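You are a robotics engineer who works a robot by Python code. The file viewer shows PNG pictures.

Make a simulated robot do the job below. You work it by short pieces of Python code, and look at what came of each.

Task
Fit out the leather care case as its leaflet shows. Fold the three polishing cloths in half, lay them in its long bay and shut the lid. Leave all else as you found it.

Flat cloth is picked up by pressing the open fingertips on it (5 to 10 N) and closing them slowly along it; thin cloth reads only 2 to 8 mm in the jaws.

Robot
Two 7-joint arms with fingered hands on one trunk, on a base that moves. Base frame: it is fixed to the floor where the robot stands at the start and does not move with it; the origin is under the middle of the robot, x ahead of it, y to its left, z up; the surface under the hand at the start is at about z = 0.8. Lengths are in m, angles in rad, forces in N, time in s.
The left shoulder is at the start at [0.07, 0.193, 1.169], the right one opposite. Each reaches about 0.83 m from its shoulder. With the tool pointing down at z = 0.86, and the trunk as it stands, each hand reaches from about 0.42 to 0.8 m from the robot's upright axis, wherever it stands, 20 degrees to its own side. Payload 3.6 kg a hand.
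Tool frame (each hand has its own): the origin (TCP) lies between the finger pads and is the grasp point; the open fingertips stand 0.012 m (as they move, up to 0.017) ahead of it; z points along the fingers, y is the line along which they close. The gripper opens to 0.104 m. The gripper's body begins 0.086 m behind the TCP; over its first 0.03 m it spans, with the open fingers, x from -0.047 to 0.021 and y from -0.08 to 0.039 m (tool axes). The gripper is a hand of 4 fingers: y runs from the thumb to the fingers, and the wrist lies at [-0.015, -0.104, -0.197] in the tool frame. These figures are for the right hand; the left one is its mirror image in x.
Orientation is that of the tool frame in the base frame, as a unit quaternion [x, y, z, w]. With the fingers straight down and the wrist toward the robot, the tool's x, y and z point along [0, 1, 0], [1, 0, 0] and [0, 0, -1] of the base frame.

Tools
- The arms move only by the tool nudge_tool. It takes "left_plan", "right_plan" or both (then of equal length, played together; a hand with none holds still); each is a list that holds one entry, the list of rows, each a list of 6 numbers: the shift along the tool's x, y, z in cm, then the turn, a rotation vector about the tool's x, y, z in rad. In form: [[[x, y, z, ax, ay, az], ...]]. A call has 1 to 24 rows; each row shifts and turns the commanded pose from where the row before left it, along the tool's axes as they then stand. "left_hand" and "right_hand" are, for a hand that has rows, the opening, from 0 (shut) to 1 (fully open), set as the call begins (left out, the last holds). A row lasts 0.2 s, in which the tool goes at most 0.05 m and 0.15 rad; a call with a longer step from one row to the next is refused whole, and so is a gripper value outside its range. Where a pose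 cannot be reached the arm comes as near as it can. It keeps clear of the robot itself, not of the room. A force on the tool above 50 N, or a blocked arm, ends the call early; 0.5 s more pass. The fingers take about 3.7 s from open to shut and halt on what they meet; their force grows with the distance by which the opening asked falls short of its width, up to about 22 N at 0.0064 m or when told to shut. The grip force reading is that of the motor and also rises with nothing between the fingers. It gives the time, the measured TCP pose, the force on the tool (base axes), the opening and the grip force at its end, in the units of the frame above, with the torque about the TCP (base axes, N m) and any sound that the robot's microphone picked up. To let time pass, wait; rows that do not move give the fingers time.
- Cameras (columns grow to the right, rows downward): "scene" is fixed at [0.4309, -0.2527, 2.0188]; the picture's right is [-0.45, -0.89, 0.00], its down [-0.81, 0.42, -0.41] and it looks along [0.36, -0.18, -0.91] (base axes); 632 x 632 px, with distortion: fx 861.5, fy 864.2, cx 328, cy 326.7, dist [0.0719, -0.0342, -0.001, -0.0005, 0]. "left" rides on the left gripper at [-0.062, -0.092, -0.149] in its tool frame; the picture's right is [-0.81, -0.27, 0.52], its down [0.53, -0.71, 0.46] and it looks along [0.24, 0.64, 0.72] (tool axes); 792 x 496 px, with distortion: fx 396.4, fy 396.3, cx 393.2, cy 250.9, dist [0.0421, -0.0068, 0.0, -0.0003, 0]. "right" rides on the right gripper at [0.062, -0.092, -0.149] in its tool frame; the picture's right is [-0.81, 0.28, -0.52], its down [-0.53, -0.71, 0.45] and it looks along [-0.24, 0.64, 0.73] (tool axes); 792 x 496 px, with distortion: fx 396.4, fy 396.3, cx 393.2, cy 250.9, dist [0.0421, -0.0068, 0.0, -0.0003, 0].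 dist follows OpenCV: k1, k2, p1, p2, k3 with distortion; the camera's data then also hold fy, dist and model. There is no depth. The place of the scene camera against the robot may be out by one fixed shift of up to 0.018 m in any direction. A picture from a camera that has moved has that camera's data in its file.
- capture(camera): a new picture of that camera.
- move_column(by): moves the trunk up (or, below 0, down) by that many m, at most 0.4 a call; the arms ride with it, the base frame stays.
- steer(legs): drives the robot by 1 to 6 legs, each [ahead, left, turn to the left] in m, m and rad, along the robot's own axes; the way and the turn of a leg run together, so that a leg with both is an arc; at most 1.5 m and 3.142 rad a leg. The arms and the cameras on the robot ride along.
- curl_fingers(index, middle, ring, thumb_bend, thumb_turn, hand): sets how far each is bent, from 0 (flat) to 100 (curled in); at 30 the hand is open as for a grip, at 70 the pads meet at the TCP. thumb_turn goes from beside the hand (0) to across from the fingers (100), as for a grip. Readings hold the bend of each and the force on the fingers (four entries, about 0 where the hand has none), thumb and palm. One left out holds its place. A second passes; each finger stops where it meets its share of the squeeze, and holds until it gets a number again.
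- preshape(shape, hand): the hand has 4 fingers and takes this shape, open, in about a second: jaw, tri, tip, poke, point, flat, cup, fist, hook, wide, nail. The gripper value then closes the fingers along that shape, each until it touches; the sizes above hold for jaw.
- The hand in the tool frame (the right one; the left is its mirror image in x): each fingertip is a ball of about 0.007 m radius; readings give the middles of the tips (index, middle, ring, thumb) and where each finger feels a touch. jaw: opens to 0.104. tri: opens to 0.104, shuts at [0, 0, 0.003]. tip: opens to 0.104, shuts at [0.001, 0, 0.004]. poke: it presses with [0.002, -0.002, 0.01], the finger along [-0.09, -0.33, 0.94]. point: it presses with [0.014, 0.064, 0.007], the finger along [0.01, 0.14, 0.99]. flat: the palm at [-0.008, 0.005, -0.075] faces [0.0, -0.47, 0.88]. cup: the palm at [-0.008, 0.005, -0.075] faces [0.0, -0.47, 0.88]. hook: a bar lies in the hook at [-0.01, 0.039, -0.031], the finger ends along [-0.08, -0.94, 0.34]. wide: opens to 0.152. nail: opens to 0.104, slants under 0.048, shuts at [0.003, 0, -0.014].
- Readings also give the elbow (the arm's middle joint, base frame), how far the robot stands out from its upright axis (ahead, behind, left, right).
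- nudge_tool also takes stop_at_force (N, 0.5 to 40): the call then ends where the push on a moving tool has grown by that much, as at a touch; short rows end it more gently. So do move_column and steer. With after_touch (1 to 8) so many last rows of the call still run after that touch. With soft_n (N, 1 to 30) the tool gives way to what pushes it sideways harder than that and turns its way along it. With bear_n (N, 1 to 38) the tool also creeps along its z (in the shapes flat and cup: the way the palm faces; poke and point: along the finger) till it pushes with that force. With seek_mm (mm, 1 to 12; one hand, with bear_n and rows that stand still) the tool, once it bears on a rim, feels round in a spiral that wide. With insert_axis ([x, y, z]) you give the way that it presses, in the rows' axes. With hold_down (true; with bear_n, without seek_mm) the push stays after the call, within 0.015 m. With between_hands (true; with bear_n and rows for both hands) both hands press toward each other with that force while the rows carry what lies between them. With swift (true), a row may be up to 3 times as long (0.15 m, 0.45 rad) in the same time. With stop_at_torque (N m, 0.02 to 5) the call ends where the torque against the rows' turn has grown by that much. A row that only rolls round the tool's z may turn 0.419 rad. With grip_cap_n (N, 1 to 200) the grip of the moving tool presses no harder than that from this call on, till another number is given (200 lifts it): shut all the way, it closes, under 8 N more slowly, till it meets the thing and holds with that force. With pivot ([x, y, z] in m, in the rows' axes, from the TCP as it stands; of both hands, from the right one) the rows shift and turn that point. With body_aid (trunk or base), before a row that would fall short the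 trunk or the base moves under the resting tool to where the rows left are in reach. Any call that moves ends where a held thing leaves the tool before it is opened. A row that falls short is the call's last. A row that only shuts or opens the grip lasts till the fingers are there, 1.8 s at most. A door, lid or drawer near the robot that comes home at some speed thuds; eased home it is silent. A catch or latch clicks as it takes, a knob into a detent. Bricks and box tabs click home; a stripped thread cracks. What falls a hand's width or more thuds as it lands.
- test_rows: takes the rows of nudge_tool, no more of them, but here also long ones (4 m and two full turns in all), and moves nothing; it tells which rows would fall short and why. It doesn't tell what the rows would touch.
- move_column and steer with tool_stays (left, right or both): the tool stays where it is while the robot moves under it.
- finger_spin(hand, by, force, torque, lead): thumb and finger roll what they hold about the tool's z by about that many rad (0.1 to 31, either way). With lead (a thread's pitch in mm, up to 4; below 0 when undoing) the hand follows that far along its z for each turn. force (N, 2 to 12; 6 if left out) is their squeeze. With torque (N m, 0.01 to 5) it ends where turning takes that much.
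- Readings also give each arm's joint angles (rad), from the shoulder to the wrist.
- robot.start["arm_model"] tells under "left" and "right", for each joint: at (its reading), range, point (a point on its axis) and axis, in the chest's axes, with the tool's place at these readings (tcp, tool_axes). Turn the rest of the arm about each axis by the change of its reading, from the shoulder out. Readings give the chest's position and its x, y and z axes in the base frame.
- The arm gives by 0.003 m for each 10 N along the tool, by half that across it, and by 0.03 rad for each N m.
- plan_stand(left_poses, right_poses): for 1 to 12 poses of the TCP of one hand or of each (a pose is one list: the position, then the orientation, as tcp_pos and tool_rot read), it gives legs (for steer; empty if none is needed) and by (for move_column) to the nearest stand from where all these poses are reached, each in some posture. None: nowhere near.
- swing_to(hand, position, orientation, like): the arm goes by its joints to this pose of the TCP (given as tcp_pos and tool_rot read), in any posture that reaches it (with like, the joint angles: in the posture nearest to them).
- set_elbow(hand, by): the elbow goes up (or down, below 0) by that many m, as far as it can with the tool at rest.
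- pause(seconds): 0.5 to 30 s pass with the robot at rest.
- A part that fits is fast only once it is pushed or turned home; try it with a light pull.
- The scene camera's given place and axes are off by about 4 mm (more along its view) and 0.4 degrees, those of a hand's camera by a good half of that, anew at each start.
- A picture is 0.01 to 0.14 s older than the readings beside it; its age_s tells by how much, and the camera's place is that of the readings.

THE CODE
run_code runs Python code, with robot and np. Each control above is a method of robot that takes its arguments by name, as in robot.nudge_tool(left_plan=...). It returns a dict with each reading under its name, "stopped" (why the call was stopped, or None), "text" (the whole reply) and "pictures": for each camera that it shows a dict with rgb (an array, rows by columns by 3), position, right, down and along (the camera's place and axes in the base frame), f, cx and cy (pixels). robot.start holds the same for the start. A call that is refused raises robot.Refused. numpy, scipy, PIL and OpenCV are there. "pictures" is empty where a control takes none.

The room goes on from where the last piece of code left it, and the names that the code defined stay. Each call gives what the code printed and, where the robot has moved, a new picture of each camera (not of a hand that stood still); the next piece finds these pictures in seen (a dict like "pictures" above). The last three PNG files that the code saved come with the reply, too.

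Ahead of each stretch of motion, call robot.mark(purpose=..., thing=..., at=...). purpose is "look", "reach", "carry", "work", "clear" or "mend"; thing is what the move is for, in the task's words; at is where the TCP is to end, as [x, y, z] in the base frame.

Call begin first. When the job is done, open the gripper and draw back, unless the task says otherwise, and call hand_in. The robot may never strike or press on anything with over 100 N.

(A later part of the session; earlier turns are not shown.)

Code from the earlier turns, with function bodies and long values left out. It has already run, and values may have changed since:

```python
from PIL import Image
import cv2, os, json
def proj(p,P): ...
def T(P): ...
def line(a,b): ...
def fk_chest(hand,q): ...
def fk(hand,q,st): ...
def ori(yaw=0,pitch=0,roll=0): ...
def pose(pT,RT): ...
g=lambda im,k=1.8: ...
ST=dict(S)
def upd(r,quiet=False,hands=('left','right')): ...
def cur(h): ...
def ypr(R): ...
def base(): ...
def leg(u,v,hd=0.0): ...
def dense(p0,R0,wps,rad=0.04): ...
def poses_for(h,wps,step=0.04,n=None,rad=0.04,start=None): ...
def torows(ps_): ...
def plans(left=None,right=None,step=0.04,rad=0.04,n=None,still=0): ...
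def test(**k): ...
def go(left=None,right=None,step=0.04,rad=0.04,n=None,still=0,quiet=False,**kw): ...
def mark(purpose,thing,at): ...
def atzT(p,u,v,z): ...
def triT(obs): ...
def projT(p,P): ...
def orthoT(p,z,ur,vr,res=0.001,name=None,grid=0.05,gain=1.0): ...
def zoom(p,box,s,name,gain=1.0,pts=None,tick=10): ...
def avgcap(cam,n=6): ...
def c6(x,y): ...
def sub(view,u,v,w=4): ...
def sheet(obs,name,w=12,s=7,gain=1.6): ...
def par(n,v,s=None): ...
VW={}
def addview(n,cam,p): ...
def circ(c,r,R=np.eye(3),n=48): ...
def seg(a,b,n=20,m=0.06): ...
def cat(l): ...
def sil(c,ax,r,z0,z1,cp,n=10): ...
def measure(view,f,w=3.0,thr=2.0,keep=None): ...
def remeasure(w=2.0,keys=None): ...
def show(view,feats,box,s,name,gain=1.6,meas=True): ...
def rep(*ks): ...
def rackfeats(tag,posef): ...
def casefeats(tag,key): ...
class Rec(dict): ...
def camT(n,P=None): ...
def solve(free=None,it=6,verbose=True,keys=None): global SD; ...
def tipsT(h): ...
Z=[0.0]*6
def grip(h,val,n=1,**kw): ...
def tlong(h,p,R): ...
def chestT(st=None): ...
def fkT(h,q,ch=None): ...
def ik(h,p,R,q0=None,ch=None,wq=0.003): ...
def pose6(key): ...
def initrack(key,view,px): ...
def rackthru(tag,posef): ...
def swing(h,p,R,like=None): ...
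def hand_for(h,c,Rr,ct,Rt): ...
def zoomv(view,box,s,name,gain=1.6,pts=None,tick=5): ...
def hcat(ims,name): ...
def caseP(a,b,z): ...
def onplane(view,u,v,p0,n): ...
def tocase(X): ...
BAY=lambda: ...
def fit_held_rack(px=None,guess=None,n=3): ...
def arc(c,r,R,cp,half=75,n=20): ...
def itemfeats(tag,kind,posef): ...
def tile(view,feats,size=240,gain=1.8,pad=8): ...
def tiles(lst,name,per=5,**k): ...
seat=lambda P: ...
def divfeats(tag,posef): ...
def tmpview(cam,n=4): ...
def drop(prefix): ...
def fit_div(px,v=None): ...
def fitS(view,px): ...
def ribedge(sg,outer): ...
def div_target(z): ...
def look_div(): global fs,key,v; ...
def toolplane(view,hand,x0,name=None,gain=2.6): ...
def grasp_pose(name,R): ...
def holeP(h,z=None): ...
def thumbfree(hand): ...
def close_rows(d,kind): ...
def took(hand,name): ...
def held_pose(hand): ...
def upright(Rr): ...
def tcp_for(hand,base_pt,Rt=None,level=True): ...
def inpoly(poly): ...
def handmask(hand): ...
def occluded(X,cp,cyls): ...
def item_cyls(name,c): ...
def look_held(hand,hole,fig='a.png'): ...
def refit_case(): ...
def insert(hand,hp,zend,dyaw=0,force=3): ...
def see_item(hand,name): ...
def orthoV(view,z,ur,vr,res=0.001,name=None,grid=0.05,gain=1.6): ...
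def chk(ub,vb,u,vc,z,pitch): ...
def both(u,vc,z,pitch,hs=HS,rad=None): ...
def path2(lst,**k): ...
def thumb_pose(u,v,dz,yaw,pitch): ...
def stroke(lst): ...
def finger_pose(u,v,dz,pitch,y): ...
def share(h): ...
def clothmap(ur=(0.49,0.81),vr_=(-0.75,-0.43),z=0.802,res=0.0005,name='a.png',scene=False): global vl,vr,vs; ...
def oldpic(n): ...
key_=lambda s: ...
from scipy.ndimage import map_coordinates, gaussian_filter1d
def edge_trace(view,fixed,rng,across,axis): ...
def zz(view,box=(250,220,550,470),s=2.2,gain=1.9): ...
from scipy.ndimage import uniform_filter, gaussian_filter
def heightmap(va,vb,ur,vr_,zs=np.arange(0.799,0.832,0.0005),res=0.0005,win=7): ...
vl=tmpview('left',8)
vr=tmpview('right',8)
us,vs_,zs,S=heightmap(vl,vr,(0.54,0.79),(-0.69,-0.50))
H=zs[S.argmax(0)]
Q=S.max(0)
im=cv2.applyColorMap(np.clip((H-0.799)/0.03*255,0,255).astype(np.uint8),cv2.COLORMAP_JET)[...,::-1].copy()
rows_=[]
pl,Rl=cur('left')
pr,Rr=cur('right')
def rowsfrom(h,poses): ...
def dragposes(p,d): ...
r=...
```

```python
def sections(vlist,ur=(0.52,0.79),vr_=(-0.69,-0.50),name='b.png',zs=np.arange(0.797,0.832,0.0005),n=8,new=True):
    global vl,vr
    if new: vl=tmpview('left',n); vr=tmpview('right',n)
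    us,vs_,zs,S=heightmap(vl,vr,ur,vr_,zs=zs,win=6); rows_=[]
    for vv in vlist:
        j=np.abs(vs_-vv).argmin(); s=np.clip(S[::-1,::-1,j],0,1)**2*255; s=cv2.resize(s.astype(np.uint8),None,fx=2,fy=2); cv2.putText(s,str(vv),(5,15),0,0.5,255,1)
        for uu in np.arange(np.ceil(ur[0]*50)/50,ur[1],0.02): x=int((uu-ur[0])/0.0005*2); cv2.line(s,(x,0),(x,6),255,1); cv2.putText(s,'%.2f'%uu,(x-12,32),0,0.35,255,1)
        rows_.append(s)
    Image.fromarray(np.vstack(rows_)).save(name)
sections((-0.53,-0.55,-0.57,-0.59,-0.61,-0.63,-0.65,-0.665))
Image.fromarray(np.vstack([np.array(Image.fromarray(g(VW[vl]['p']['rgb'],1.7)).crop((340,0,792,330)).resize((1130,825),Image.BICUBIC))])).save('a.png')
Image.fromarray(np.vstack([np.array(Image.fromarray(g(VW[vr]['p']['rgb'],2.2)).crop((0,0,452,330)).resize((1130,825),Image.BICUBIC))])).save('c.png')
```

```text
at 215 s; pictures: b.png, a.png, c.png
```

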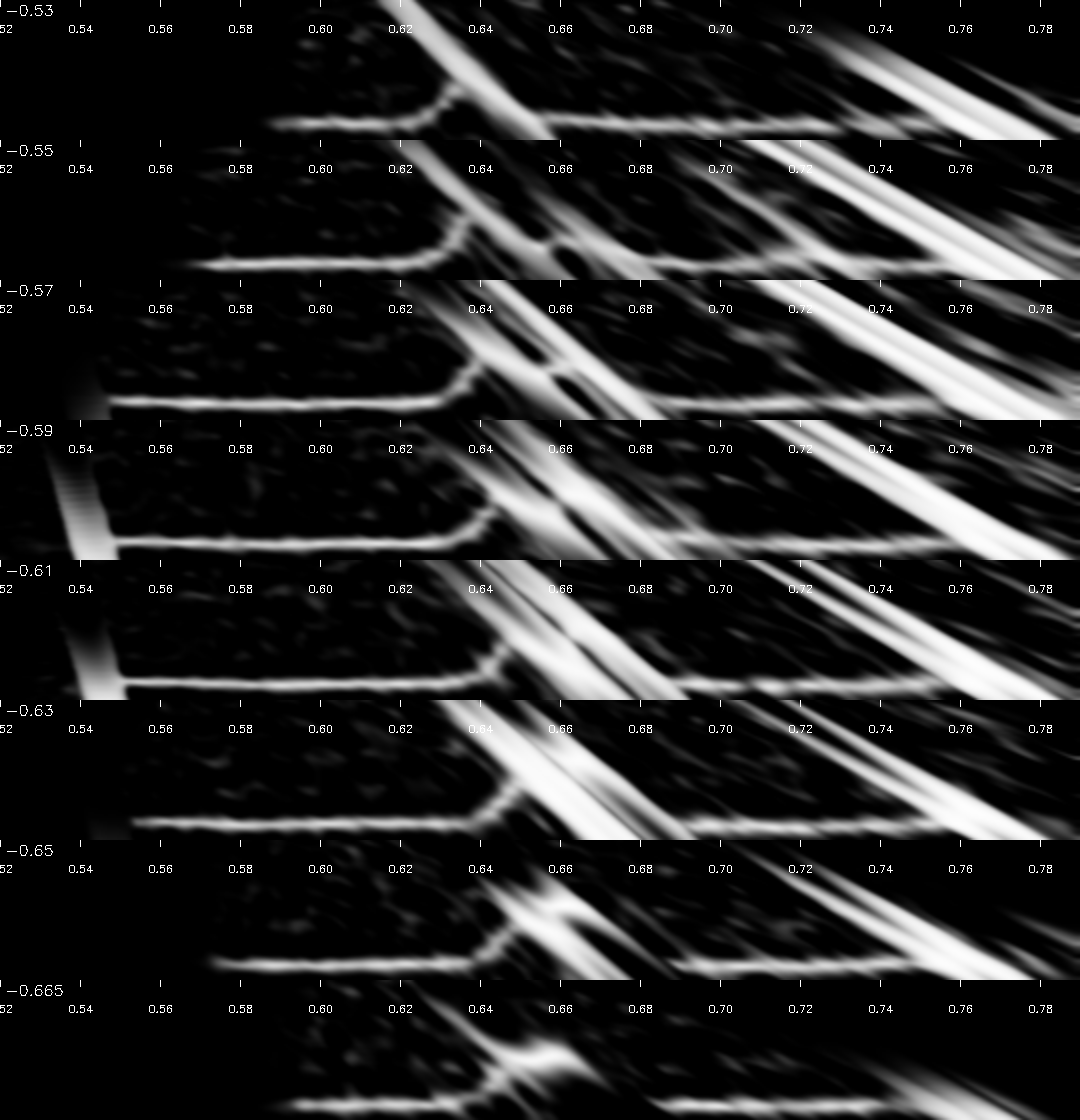

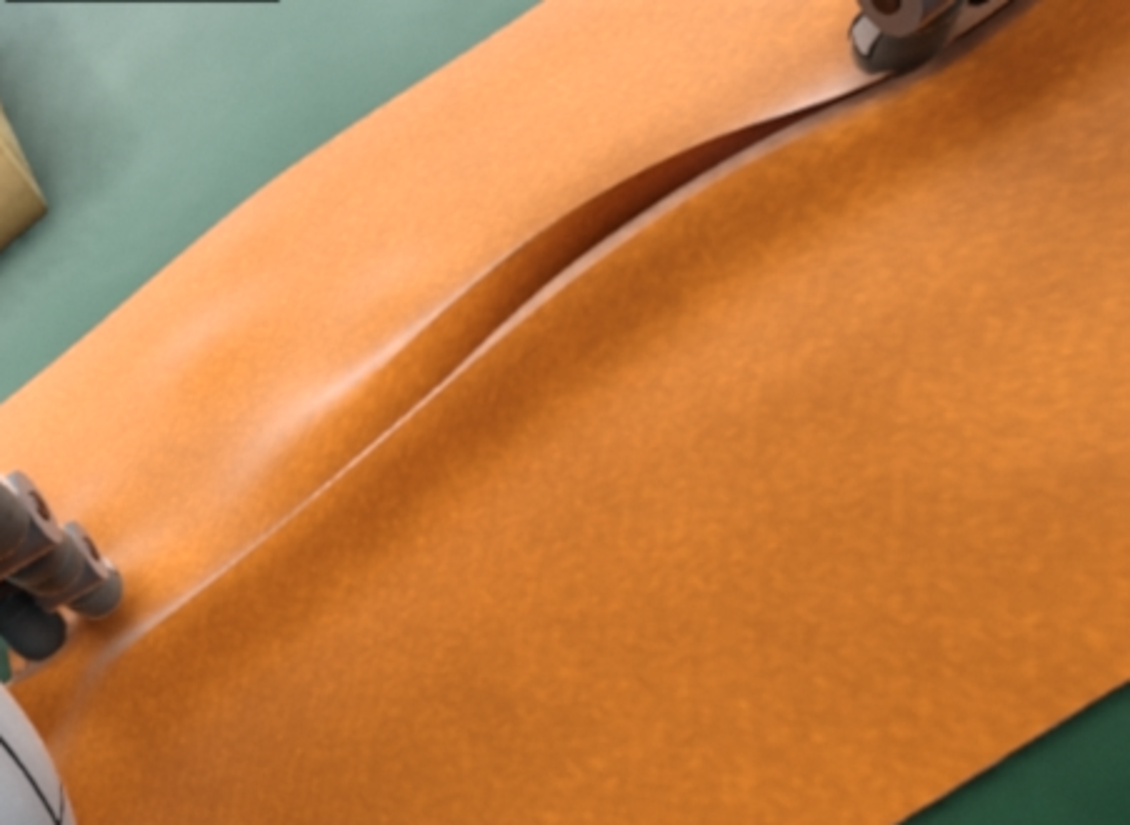

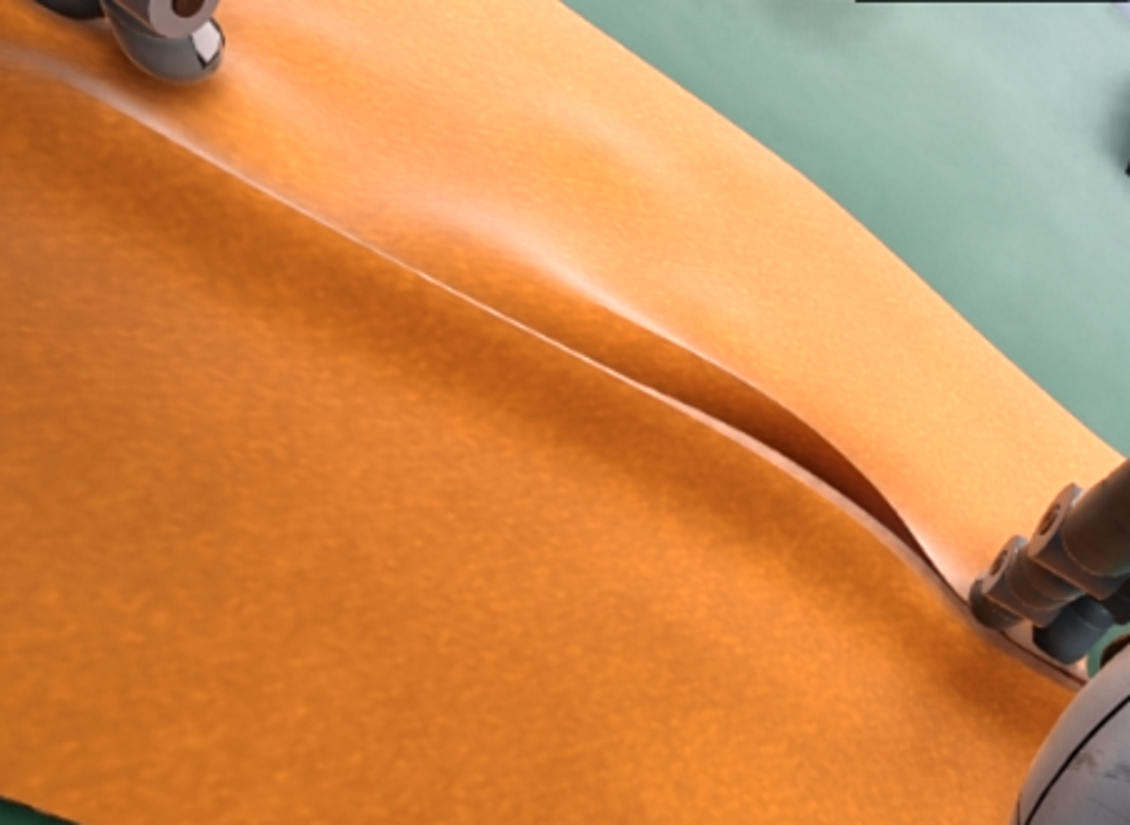

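```python
mark('mend','orange polishing cloth',[0.757,-0.498,0.815])
pl,Rl=cur('left'); pr,Rr=cur('right')
fl=finger_pose(0.733,-0.498,0.002,-6,0.025); fr=finger_pose(0.726,-0.687,0.002,-6,0.025)
go(left=[(pl+[0.004,0,0.032],ori(0,2),0.02),(fl[0]+[-0.004,0,0.030],fl[1],0.02),fl],right=[(pr+[0.004,0,0.032],ori(0,2),0.02),(fr[0]+[-0.004,0,0.030],fr[1],0.02),fr],n=12,left_hand=0.35,right_hand=0.35)
print(T(ST['left_ft_torque']).round(3),T(ST['right_ft_torque']).round(3))
def dragrows(h,d,n,still=2):
    p,R=cur(h); return [Z]*still+torows([(p+np.array(d)*k/n,R) for k in range(n+1)])
r=robot.nudge_tool(left_plan=[dragrows('left',[0.048,0,0],12)],right_plan=[dragrows('right',[0.062,0,0],12)],bear_n=4); upd(r)
for h in('left','right'): print(h,share(h),T(ST[h+'_ft_torque']).round(3),'\n',tipsT(h).round(4))
clothmap(ur=(0.53,0.85),name='a.png')
```

```text
t 218.3 stopped: None
left T [ 0.7073 -0.4982  0.8152] ypr [ 0.  -5.3  0.1] F [0.2 0.3 0.6] gap 0.0365 grip 0.0
right T [ 0.6978 -0.6871  0.815 ] ypr [-0.1 -5.7 -0.2] F [ 0.4 -0.2  1.7] gap 0.0343 grip 0.1
["left joints allow a turn about the tool's z of: [2.618, -1.92]", "right joints allow a turn about the tool's z of: [2.269, -3.491]"]
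[ 0.022 -0.003  0.01 ] [-0.081 -0.04  -0.01 ]
t 221.6 stopped: None
left T [ 0.7529 -0.4991  0.8153] ypr [-0.1 -5.1 -0.1] F [-4.  -0.2  5.8] gap 0.0362 grip 0.0
right T [ 0.7573 -0.6875  0.8149] ypr [-0.1 -5.6 -0.2] F [-3.9  0.1  5.1] gap 0.0359 grip 0.0
["left joints allow a turn about the tool's z of: [2.094, -1.571]", "right joints allow a turn about the tool's z of: [2.269, -2.094]"]
left 0.0146 [ 0.031 -0.085  0.   ] 
 [[ 0.7789 -0.5046  0.8088]
 [ 0.7776 -0.4881  0.8088]
 [ 0.7781 -0.4711  0.813 ]
 [ 0.7271 -0.4991  0.8153]]
right 0.0223 [ 0.009 -0.114  0.03 ] 
 [[ 0.7827 -0.6805  0.8082]
 [ 0.7832 -0.6988  0.8083]
 [ 0.7828 -0.7155  0.8121]
 [ 0.7296 -0.6874  0.8151]]
at 222 s; pictures: scene, right, left, a.png
```

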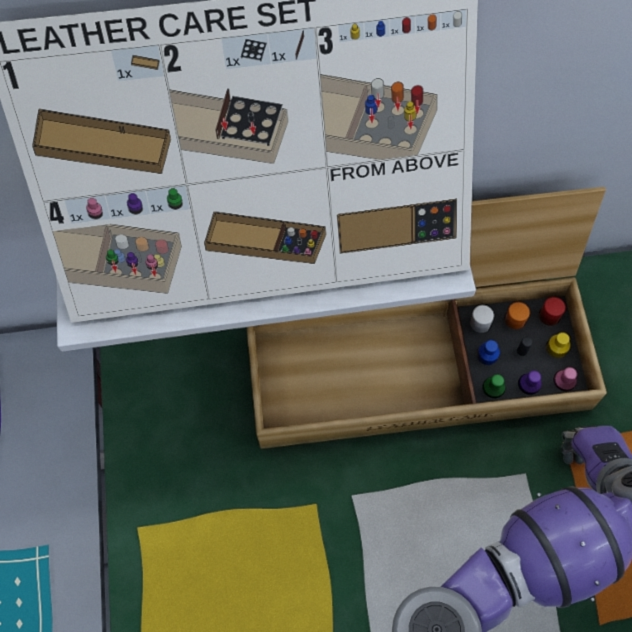

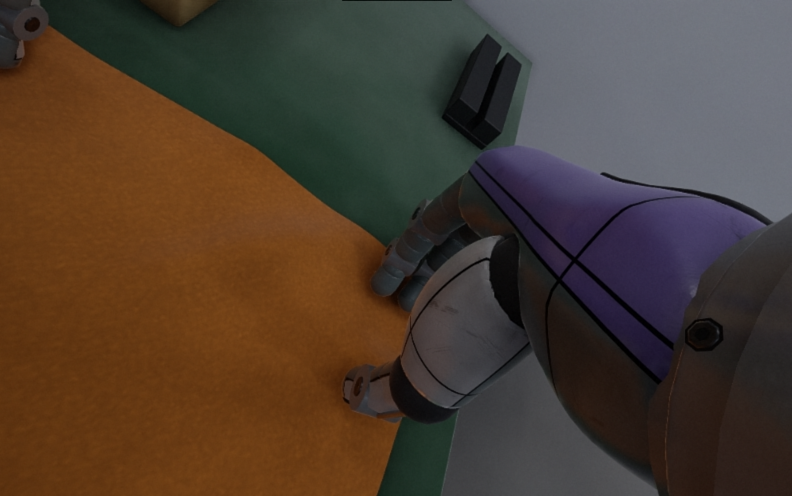

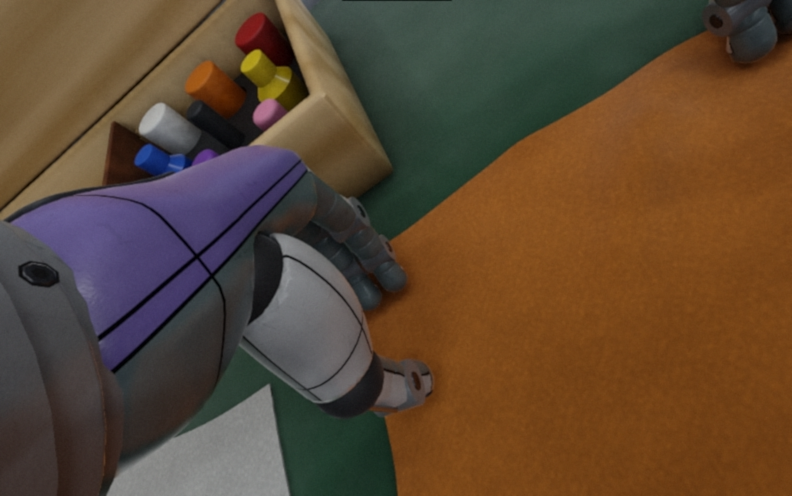

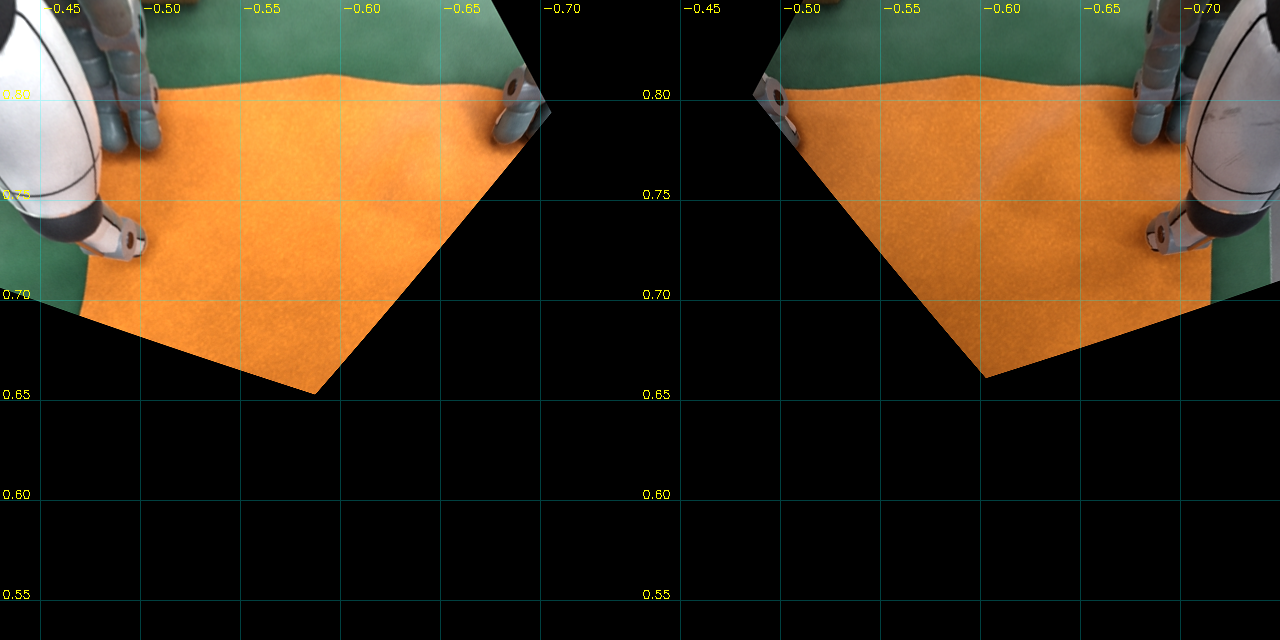

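```python
vs=tmpview('scene',4)
Image.fromarray(orthoV(vs,0.802,(0.50,0.85),(-0.62,-0.36),0.0005,gain=1.3)).save('b.png')
print(ST['left_fingertips'],ST['right_fingertips'])
mark('reach','orange polishing cloth',[0.681,-0.498,0.812])
pl,Rl=cur('left'); pr,Rr=cur('right')
go(left=[(pl+[-0.002,0,0.014],ori(0,-4),0.01),(np.array([0.683,-0.498,0.826]),ori(0,0.6),0.01),(np.array([0.6805,-0.498,0.8145]),ori(0,0.6))],
   right=[(pr+[-0.002,0,0.014],ori(0,-4),0.01),(np.array([0.683,-0.688,0.826]),ori(0,0.6),0.01),(np.array([0.681,-0.688,0.8145]),ori(0,0.6))],n=7,still=2)
M0={h:T(ST[h+'_ft_torque']) for h in('left','right')}; F0={h:T(ST[h+'_force']) for h in('left','right')}; print(M0,F0)
clothmap(ur=(0.53,0.85),name='a.png')
```

```text
[[-0.0054, 0.0265, 0.0042], [0.0111, 0.0251, 0.0043], [0.0281, 0.0252, 0.0], [-0.0001, -0.0257, 0.0023]] [[0.0071, 0.0259, 0.0042], [-0.0112, 0.0264, 0.0041], [-0.0279, 0.0257, 0.0004], [0.0001, -0.0276, 0.0025]]
t 223.5 stopped: None
left T [ 0.6828 -0.4971  0.8126] ypr [0.4 0.4 0.3] F [ 1.  -0.4  2.5] gap 0.0381 grip 0.1
right T [ 0.6822 -0.6883  0.8129] ypr [-0.2  0.4 -0. ] F [ 0.1 -0.2  3.2] gap 0.037 grip 0.0
["left joints allow a turn about the tool's z of: [4.014, -1.745]", "right joints allow a turn about the tool's z of: [1.92, -3.84]"]
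{'left': array([ 0.0188,  0.0068, -0.03  ]), 'right': array([0.  , 0.  , 0.02])} {'left': array([ 0.9912, -0.3842,  2.5   ]), 'right': array([ 0.0684, -0.1879,  3.2   ])}
at 224 s; pictures: scene, right, left, b.png, a.png
```

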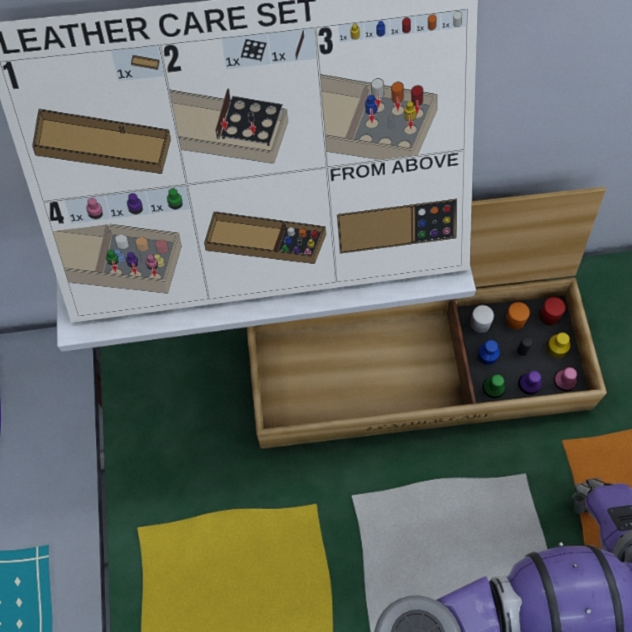

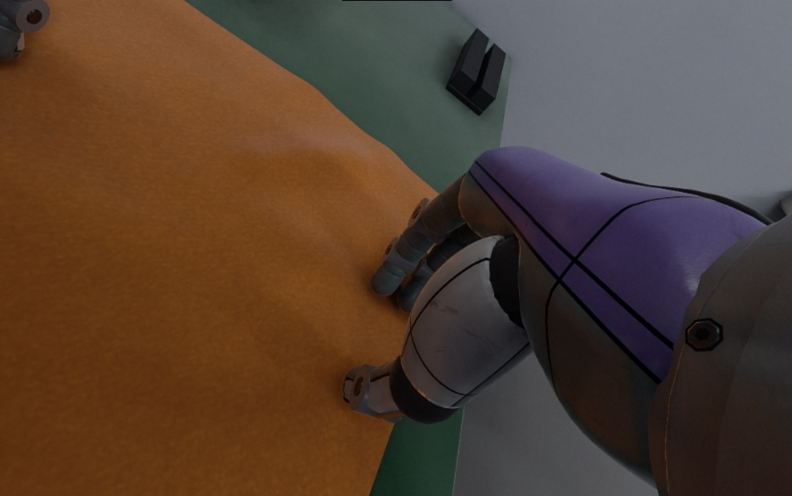

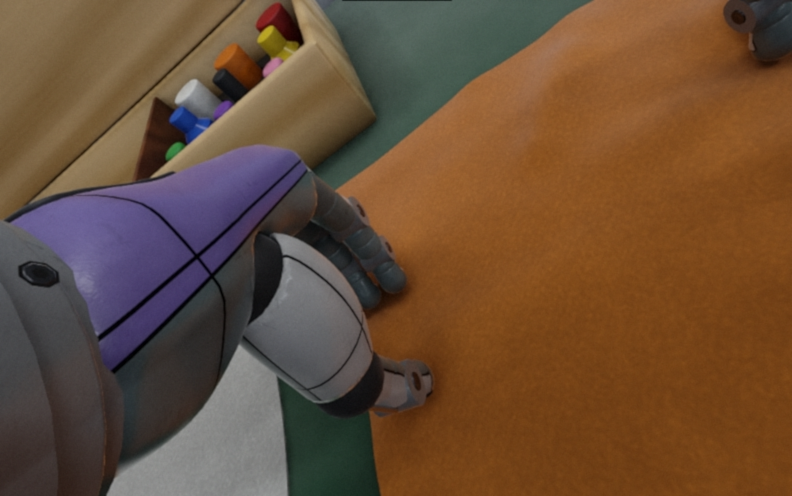

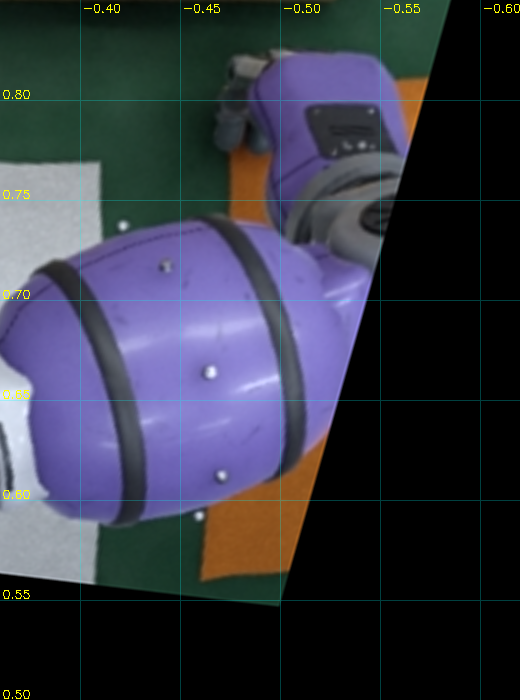

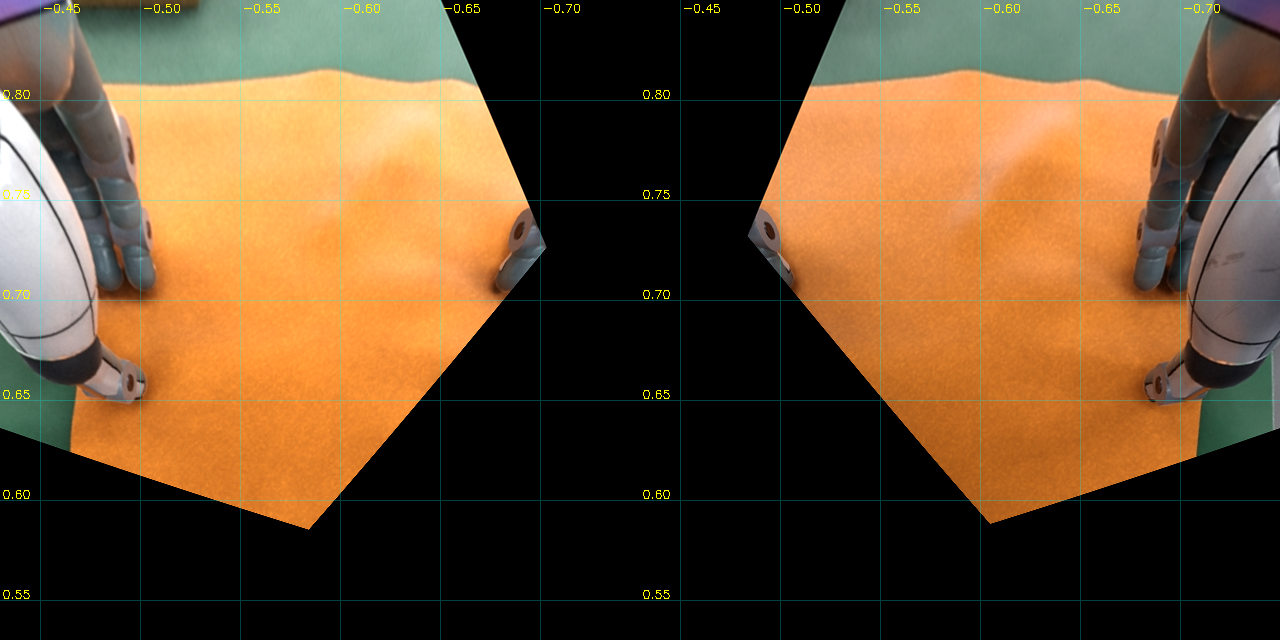

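```python
mark('work','orange polishing cloth',[0.6828,-0.497,0.812])
r=robot.nudge_tool(left_plan=[[Z]*2],right_plan=[[Z]*2],bear_n=6); upd(r)
for h in('left','right'): print(h,share(h),T(ST[h+'_ft_torque']).round(3))
r=robot.nudge_tool(left_plan=[[Z]*4],right_plan=[[Z]*4],bear_n=6,left_hand=0.15,right_hand=0.15); upd(r)
for h in('left','right'): print(h,share(h),T(ST[h+'_ft_torque']).round(3),'\n',tipsT(h).round(4))
clothmap(ur=(0.53,0.85),name='a.png')
```

```text
t 224.2 stopped: None
left T [ 0.683  -0.4972  0.8124] ypr [0.4 0.5 0.3] F [ 1.3 -0.1  5.7] gap 0.0381 grip 0.0
right T [ 0.6819 -0.6883  0.812 ] ypr [-0.2  0.3 -0. ] F [-0.1 -0.7  4.3] gap 0.0394 grip 0.0
["left joints allow a turn about the tool's z of: [4.014, -1.745]", "right joints allow a turn about the tool's z of: [1.92, -3.84]"]
left -0.0073 [ 0.027  0.042 -0.03 ]
right -0.0083 [0.04  0.036 0.06 ]
t 226.1 stopped: stopped in row 1 (left hand): the held thing left the tool; the commanded pose is now the measured one
left T [ 0.6823 -0.4977  0.812 ] ypr [0.4 0.4 0.3] F [-1.   0.5  4.5] gap 0.0162 grip 0.0
right T [ 0.6824 -0.6883  0.813 ] ypr [-0.2  0.2  0. ] F [-0.1 -0.4  0.5] gap 0.0359 grip 0.1
["left joints allow a turn about the tool's z of: [4.014, -1.745]", "right joints allow a turn about the tool's z of: [1.92, -3.84]", 'stopped in row 1 (left hand): the held thing left the tool; the commanded pose is now the measured one']
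left 0.0015 [-0.019 -0.007 -0.02 ] 
 [[ 0.6957 -0.5035  0.8099]
 [ 0.697  -0.4872  0.8091]
 [ 0.6969 -0.4699  0.8114]
 [ 0.669  -0.4974  0.8101]]
right -0.0137 [0.019 0.007 0.04 ] 
 [[ 0.7083 -0.6813  0.8089]
 [ 0.7077 -0.6993  0.8094]
 [ 0.708  -0.7163  0.8127]
 [ 0.6563 -0.6879  0.8097]]
at 227 s; pictures: scene, left, a.png
```

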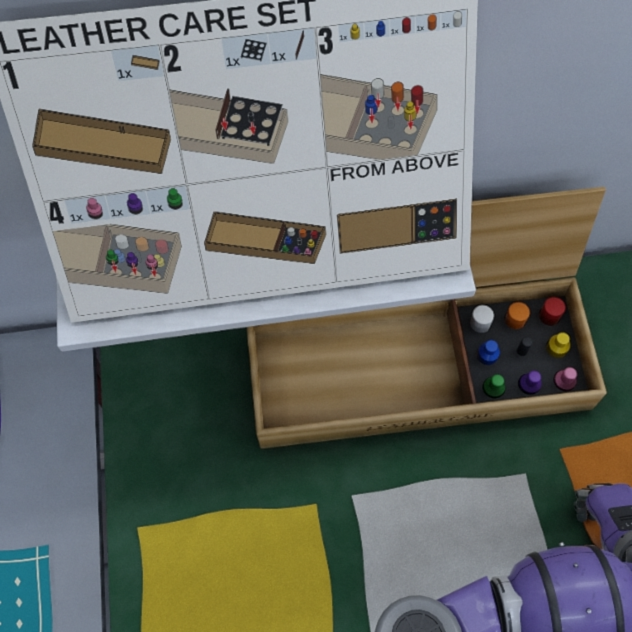

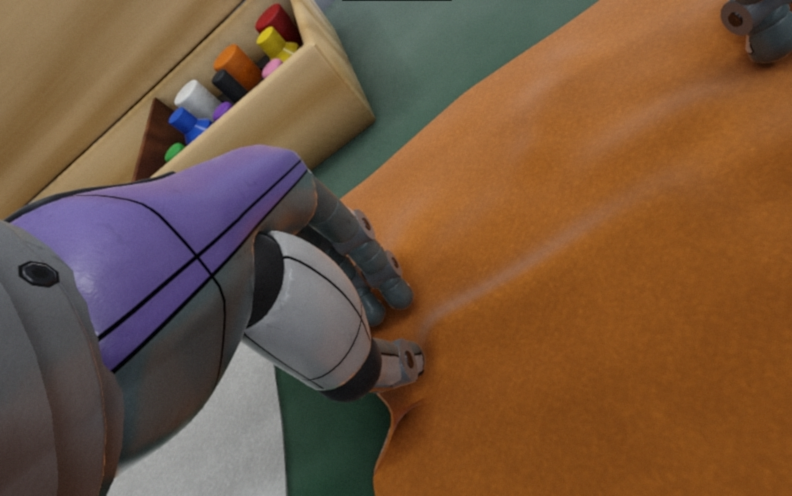

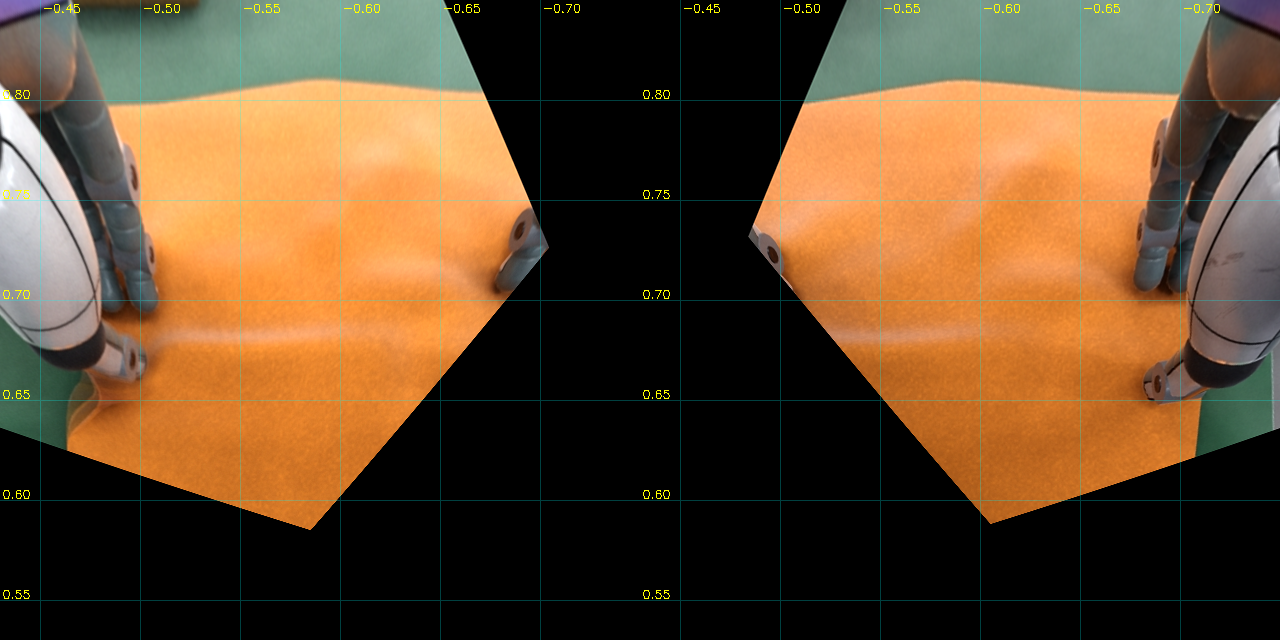

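```python
print(r['text'])
vl=tmpview('left',8); vr=tmpview('right',8); vs=tmpview('scene',6)
zoomv(vl,(330,250,490,496),5,'a.png',gain=1.7,pts=tipsT('left'))
zoomv(vs,(545,470,632,560),10,'c.png',gain=1.5,pts=tipsT('left'))
sections((-0.52,-0.535,-0.55,-0.57,-0.60,-0.63,-0.66),ur=(0.58,0.83),new=False)
```

```text
t: 226.1
left_tcp_pos: [0.4709, -0.701, 0.812]
left_tool_rot: [0.817, 0.576, 0.004, 0.001]
left_force: [-0.8, 0.8, 4.5]
left_ft_torque: [-0.02, 0.0, -0.02]
left_finger_gap: 0.0162
left_finger_force: 0.0
left_shape: jaw
left_bend: [66.0, 65.0, 64.0, 64.0, 100.0]
left_finger forces: [0.1, 0.0, 0.0, 0.0, 0.0, 0.0]
left_fingertips: [[-0.0059, 0.0134, 0.0022], [0.0104, 0.0148, 0.003], [0.0277, 0.0148, 0.0008], [0.0003, -0.0133, 0.0018]]
left_joint angles: [1.951, 0.391, -1.55, 1.958, 0.712, -1.592, 1.562]
left_elbow: [0.448, -0.372, 1.009]
right_tcp_pos: [0.4058, -0.8802, 0.813]
right_tool_rot: [0.82, 0.572, 0.001, 0.001]
right_force: [-0.2, -0.4, 0.5]
right_ft_torque: [0.02, 0.0, 0.04]
right_finger_gap: 0.0359
right_finger_force: 0.1
right_shape: jaw
right_bend: [56.0, 56.0, 56.0, 57.0, 100.0]
right_finger forces: [0.1, 0.0, 0.0, 0.0, 0.0, 0.1]
right_fingertips: [[0.0071, 0.0259, 0.0042], [-0.0109, 0.0254, 0.0037], [-0.0279, 0.0257, 0.0004], [0.0003, -0.0261, 0.0032]]
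right_joint angles: [1.749, 1.094, -1.306, 2.168, 0.775, -1.274, 1.129]
right_elbow: [0.062, -1.02, 1.012]
left joints allow a turn about the tool's z of: [4.014, -1.745]
right joints allow a turn about the tool's z of: [1.92, -3.84]
trunk travel left (down, up): [-0.303, 0.234]
robot x, y, heading: [-0.008, -0.5052, -0.353]
stands out: [0.58, 0.28, 0.34, 0.52]
chest position: [0.0581, -0.5312, 1.0842]
chest axes: [[0.7763, -0.288, -0.5607], [0.3478, 0.9376, 0.0], [0.5257, -0.195, 0.828]]
stopped in row 1 (left hand): the held thing left the tool; the commanded pose is now the measured one
at 227 s; pictures: a.png, c.png, b.png
```

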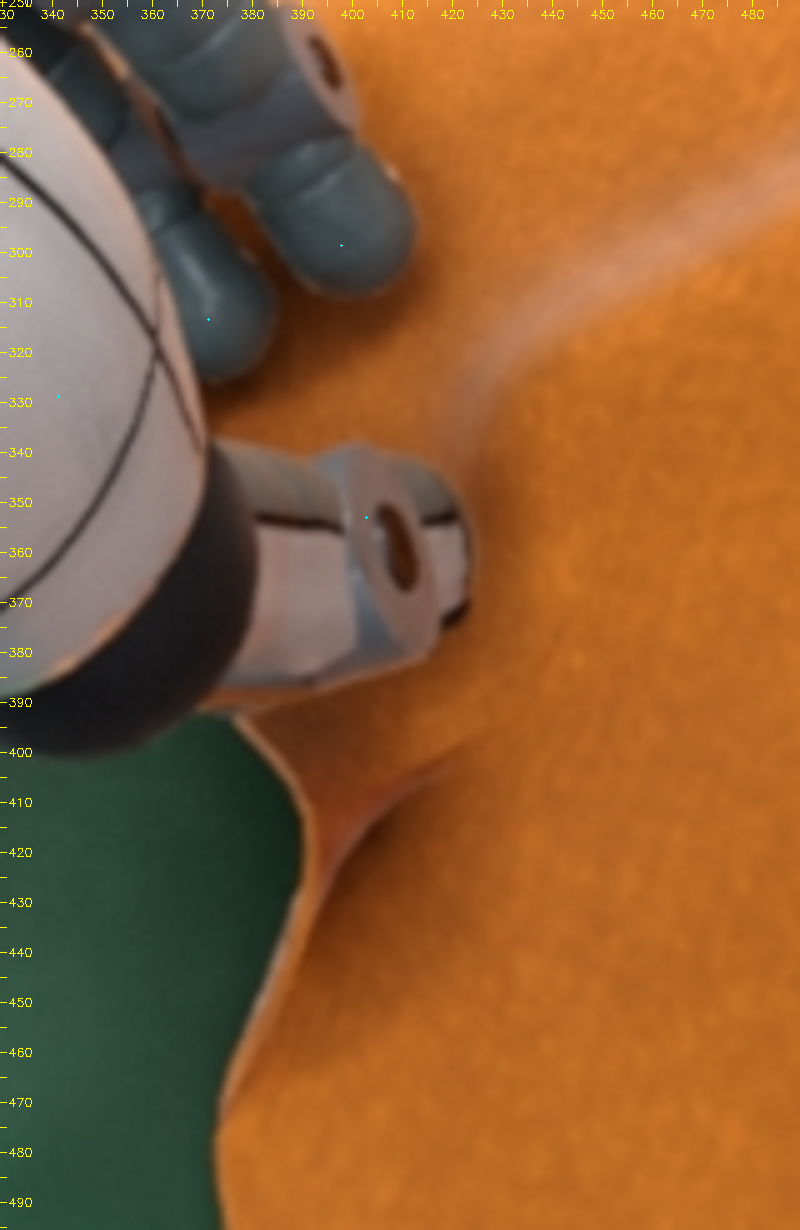

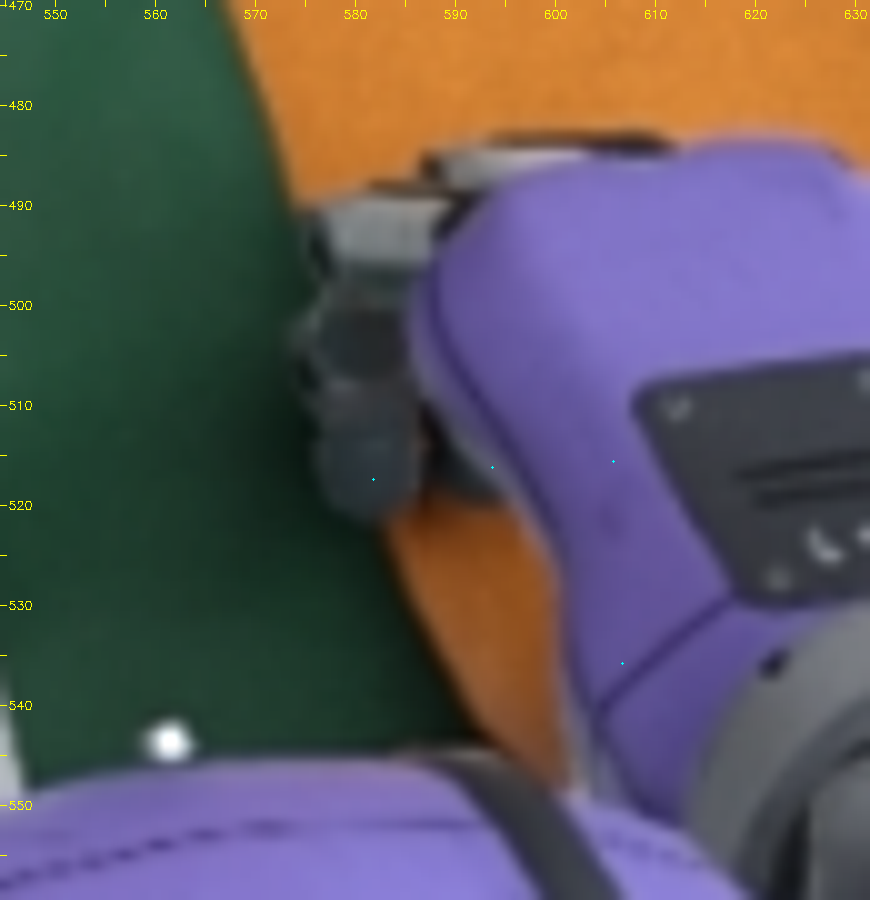

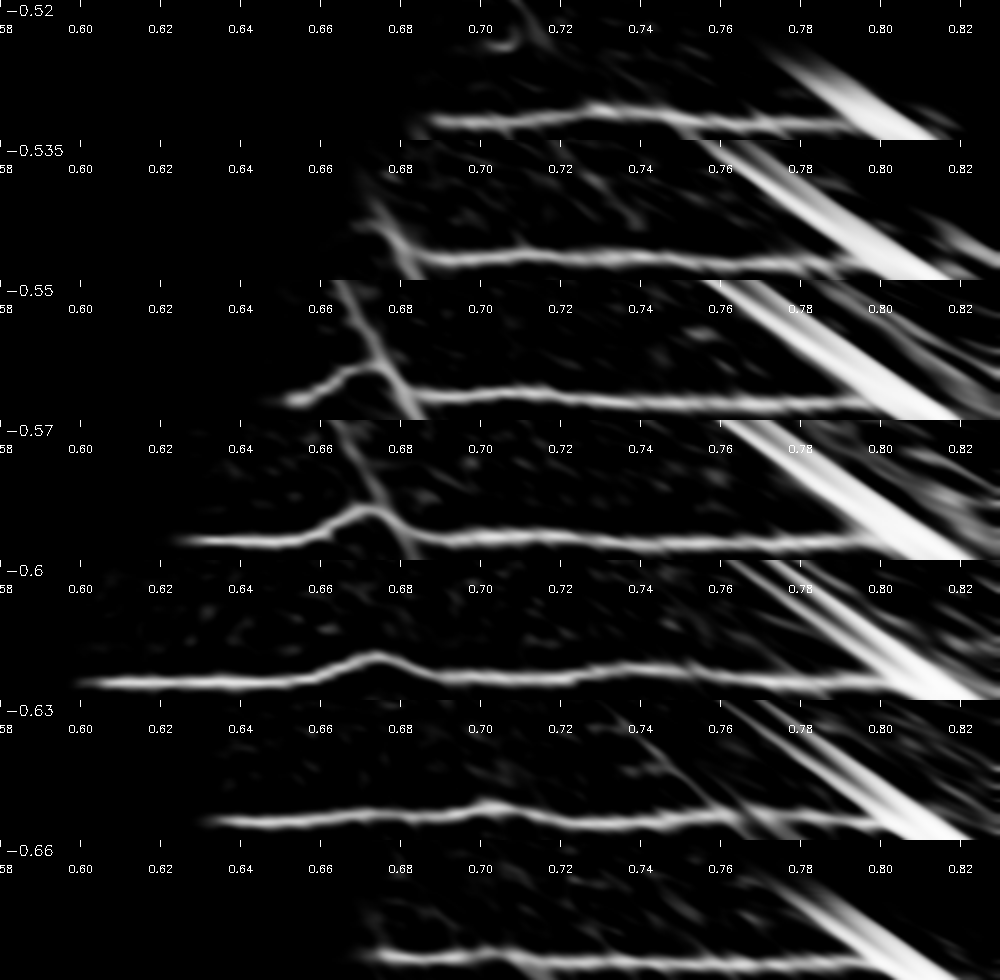

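```python
mark('mend','orange polishing cloth',[0.6823,-0.4977,0.8125])
pl,Rl=cur('left'); pr,Rr=cur('right')
L_=[(pl+[0,0,0.0004],ori(0.4,-1.0,0.3)),(pl+[0,0,0.0007],ori(0.4,-2.3,0.3)),(pl+[0,0,0.0007],ori(0.4,-2.3,0.3))]
R_=[(pr+[0,0,0.004],Rr),(pr+[-0.007,0,0.005],ori(0,0.5)),(np.array([0.6692,pr[1],0.817]),ori(0,0.5))]
r=robot.nudge_tool(left_plan=[rowsfrom('left',L_)],right_plan=[rowsfrom('right',R_)]); upd(r)
def curl(h,f,t=None,quiet=False):
    k=dict(index=f,middle=f,ring=f,hand=h)
    if t is not None: k['thumb_bend']=t
    r=robot.curl_fingers(**k); upd(r,quiet,hands=[h])
    if not quiet: print(ST[h+'_bend'],ST[h+'_fingertips'],'M',T(ST[h+'_ft_torque']).round(3),'\n',tipsT(h).round(4))
    return r
curl('left',52,67.5); curl('right',52,67.5)
clothmap(ur=(0.53,0.85),name='a.png')
```

```text
t 228.0 stopped: None
left T [ 0.6832 -0.4981  0.8137] ypr [ 0.3 -1.9 -0.1] F [ 0.5 -0.7  5.7] gap 0.0143 grip 0.1
right T [ 0.6692 -0.6889  0.8165] ypr [-0.2  0.4 -0. ] F [ 0.1 -0.2 -0.1] gap 0.0367 grip 0.1
["left joints allow a turn about the tool's z of: [3.84, -1.92]", "right joints allow a turn about the tool's z of: [1.92, -3.84]"]
t 229.3 stopped: None
left T [ 0.6815 -0.4982  0.813 ] ypr [ 0.2 -2.  -0. ] F [-3.6 -0.   5.2] gap 0.0216 grip 0.1
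[57.0, 55.0, 52.0, 67.0, 100.0] [[-0.0048, 0.0251, 0.0042], [0.0111, 0.0267, 0.0032], [0.0274, 0.0313, -0.0002], [-0.0006, -0.0124, 0.0035]] M [ 0.015 -0.069 -0.01 ] 
 [[ 0.7064 -0.5029  0.8079]
 [ 0.708  -0.487   0.8089]
 [ 0.7127 -0.4706  0.8121]
 [ 0.669  -0.4988  0.8099]]
t 230.4 stopped: None
right T [ 0.6691 -0.6887  0.8166] ypr [-0.2  0.3 -0. ] F [-0.1 -0.4 -0.1] gap 0.0281 grip 0.1
[52.0, 52.0, 52.0, 67.0, 100.0] [[0.0064, 0.0296, 0.0038], [-0.0102, 0.0312, 0.0043], [-0.0285, 0.031, -0.0004], [0.0005, -0.012, 0.0032]] M [ 0.036 -0.04   0.04 ] 
 [[ 0.6987 -0.6824  0.8129]
 [ 0.7003 -0.699   0.8124]
 [ 0.7    -0.7173  0.8172]
 [ 0.6571 -0.6881  0.8133]]
at 230 s; pictures: scene, right, left, a.png
```

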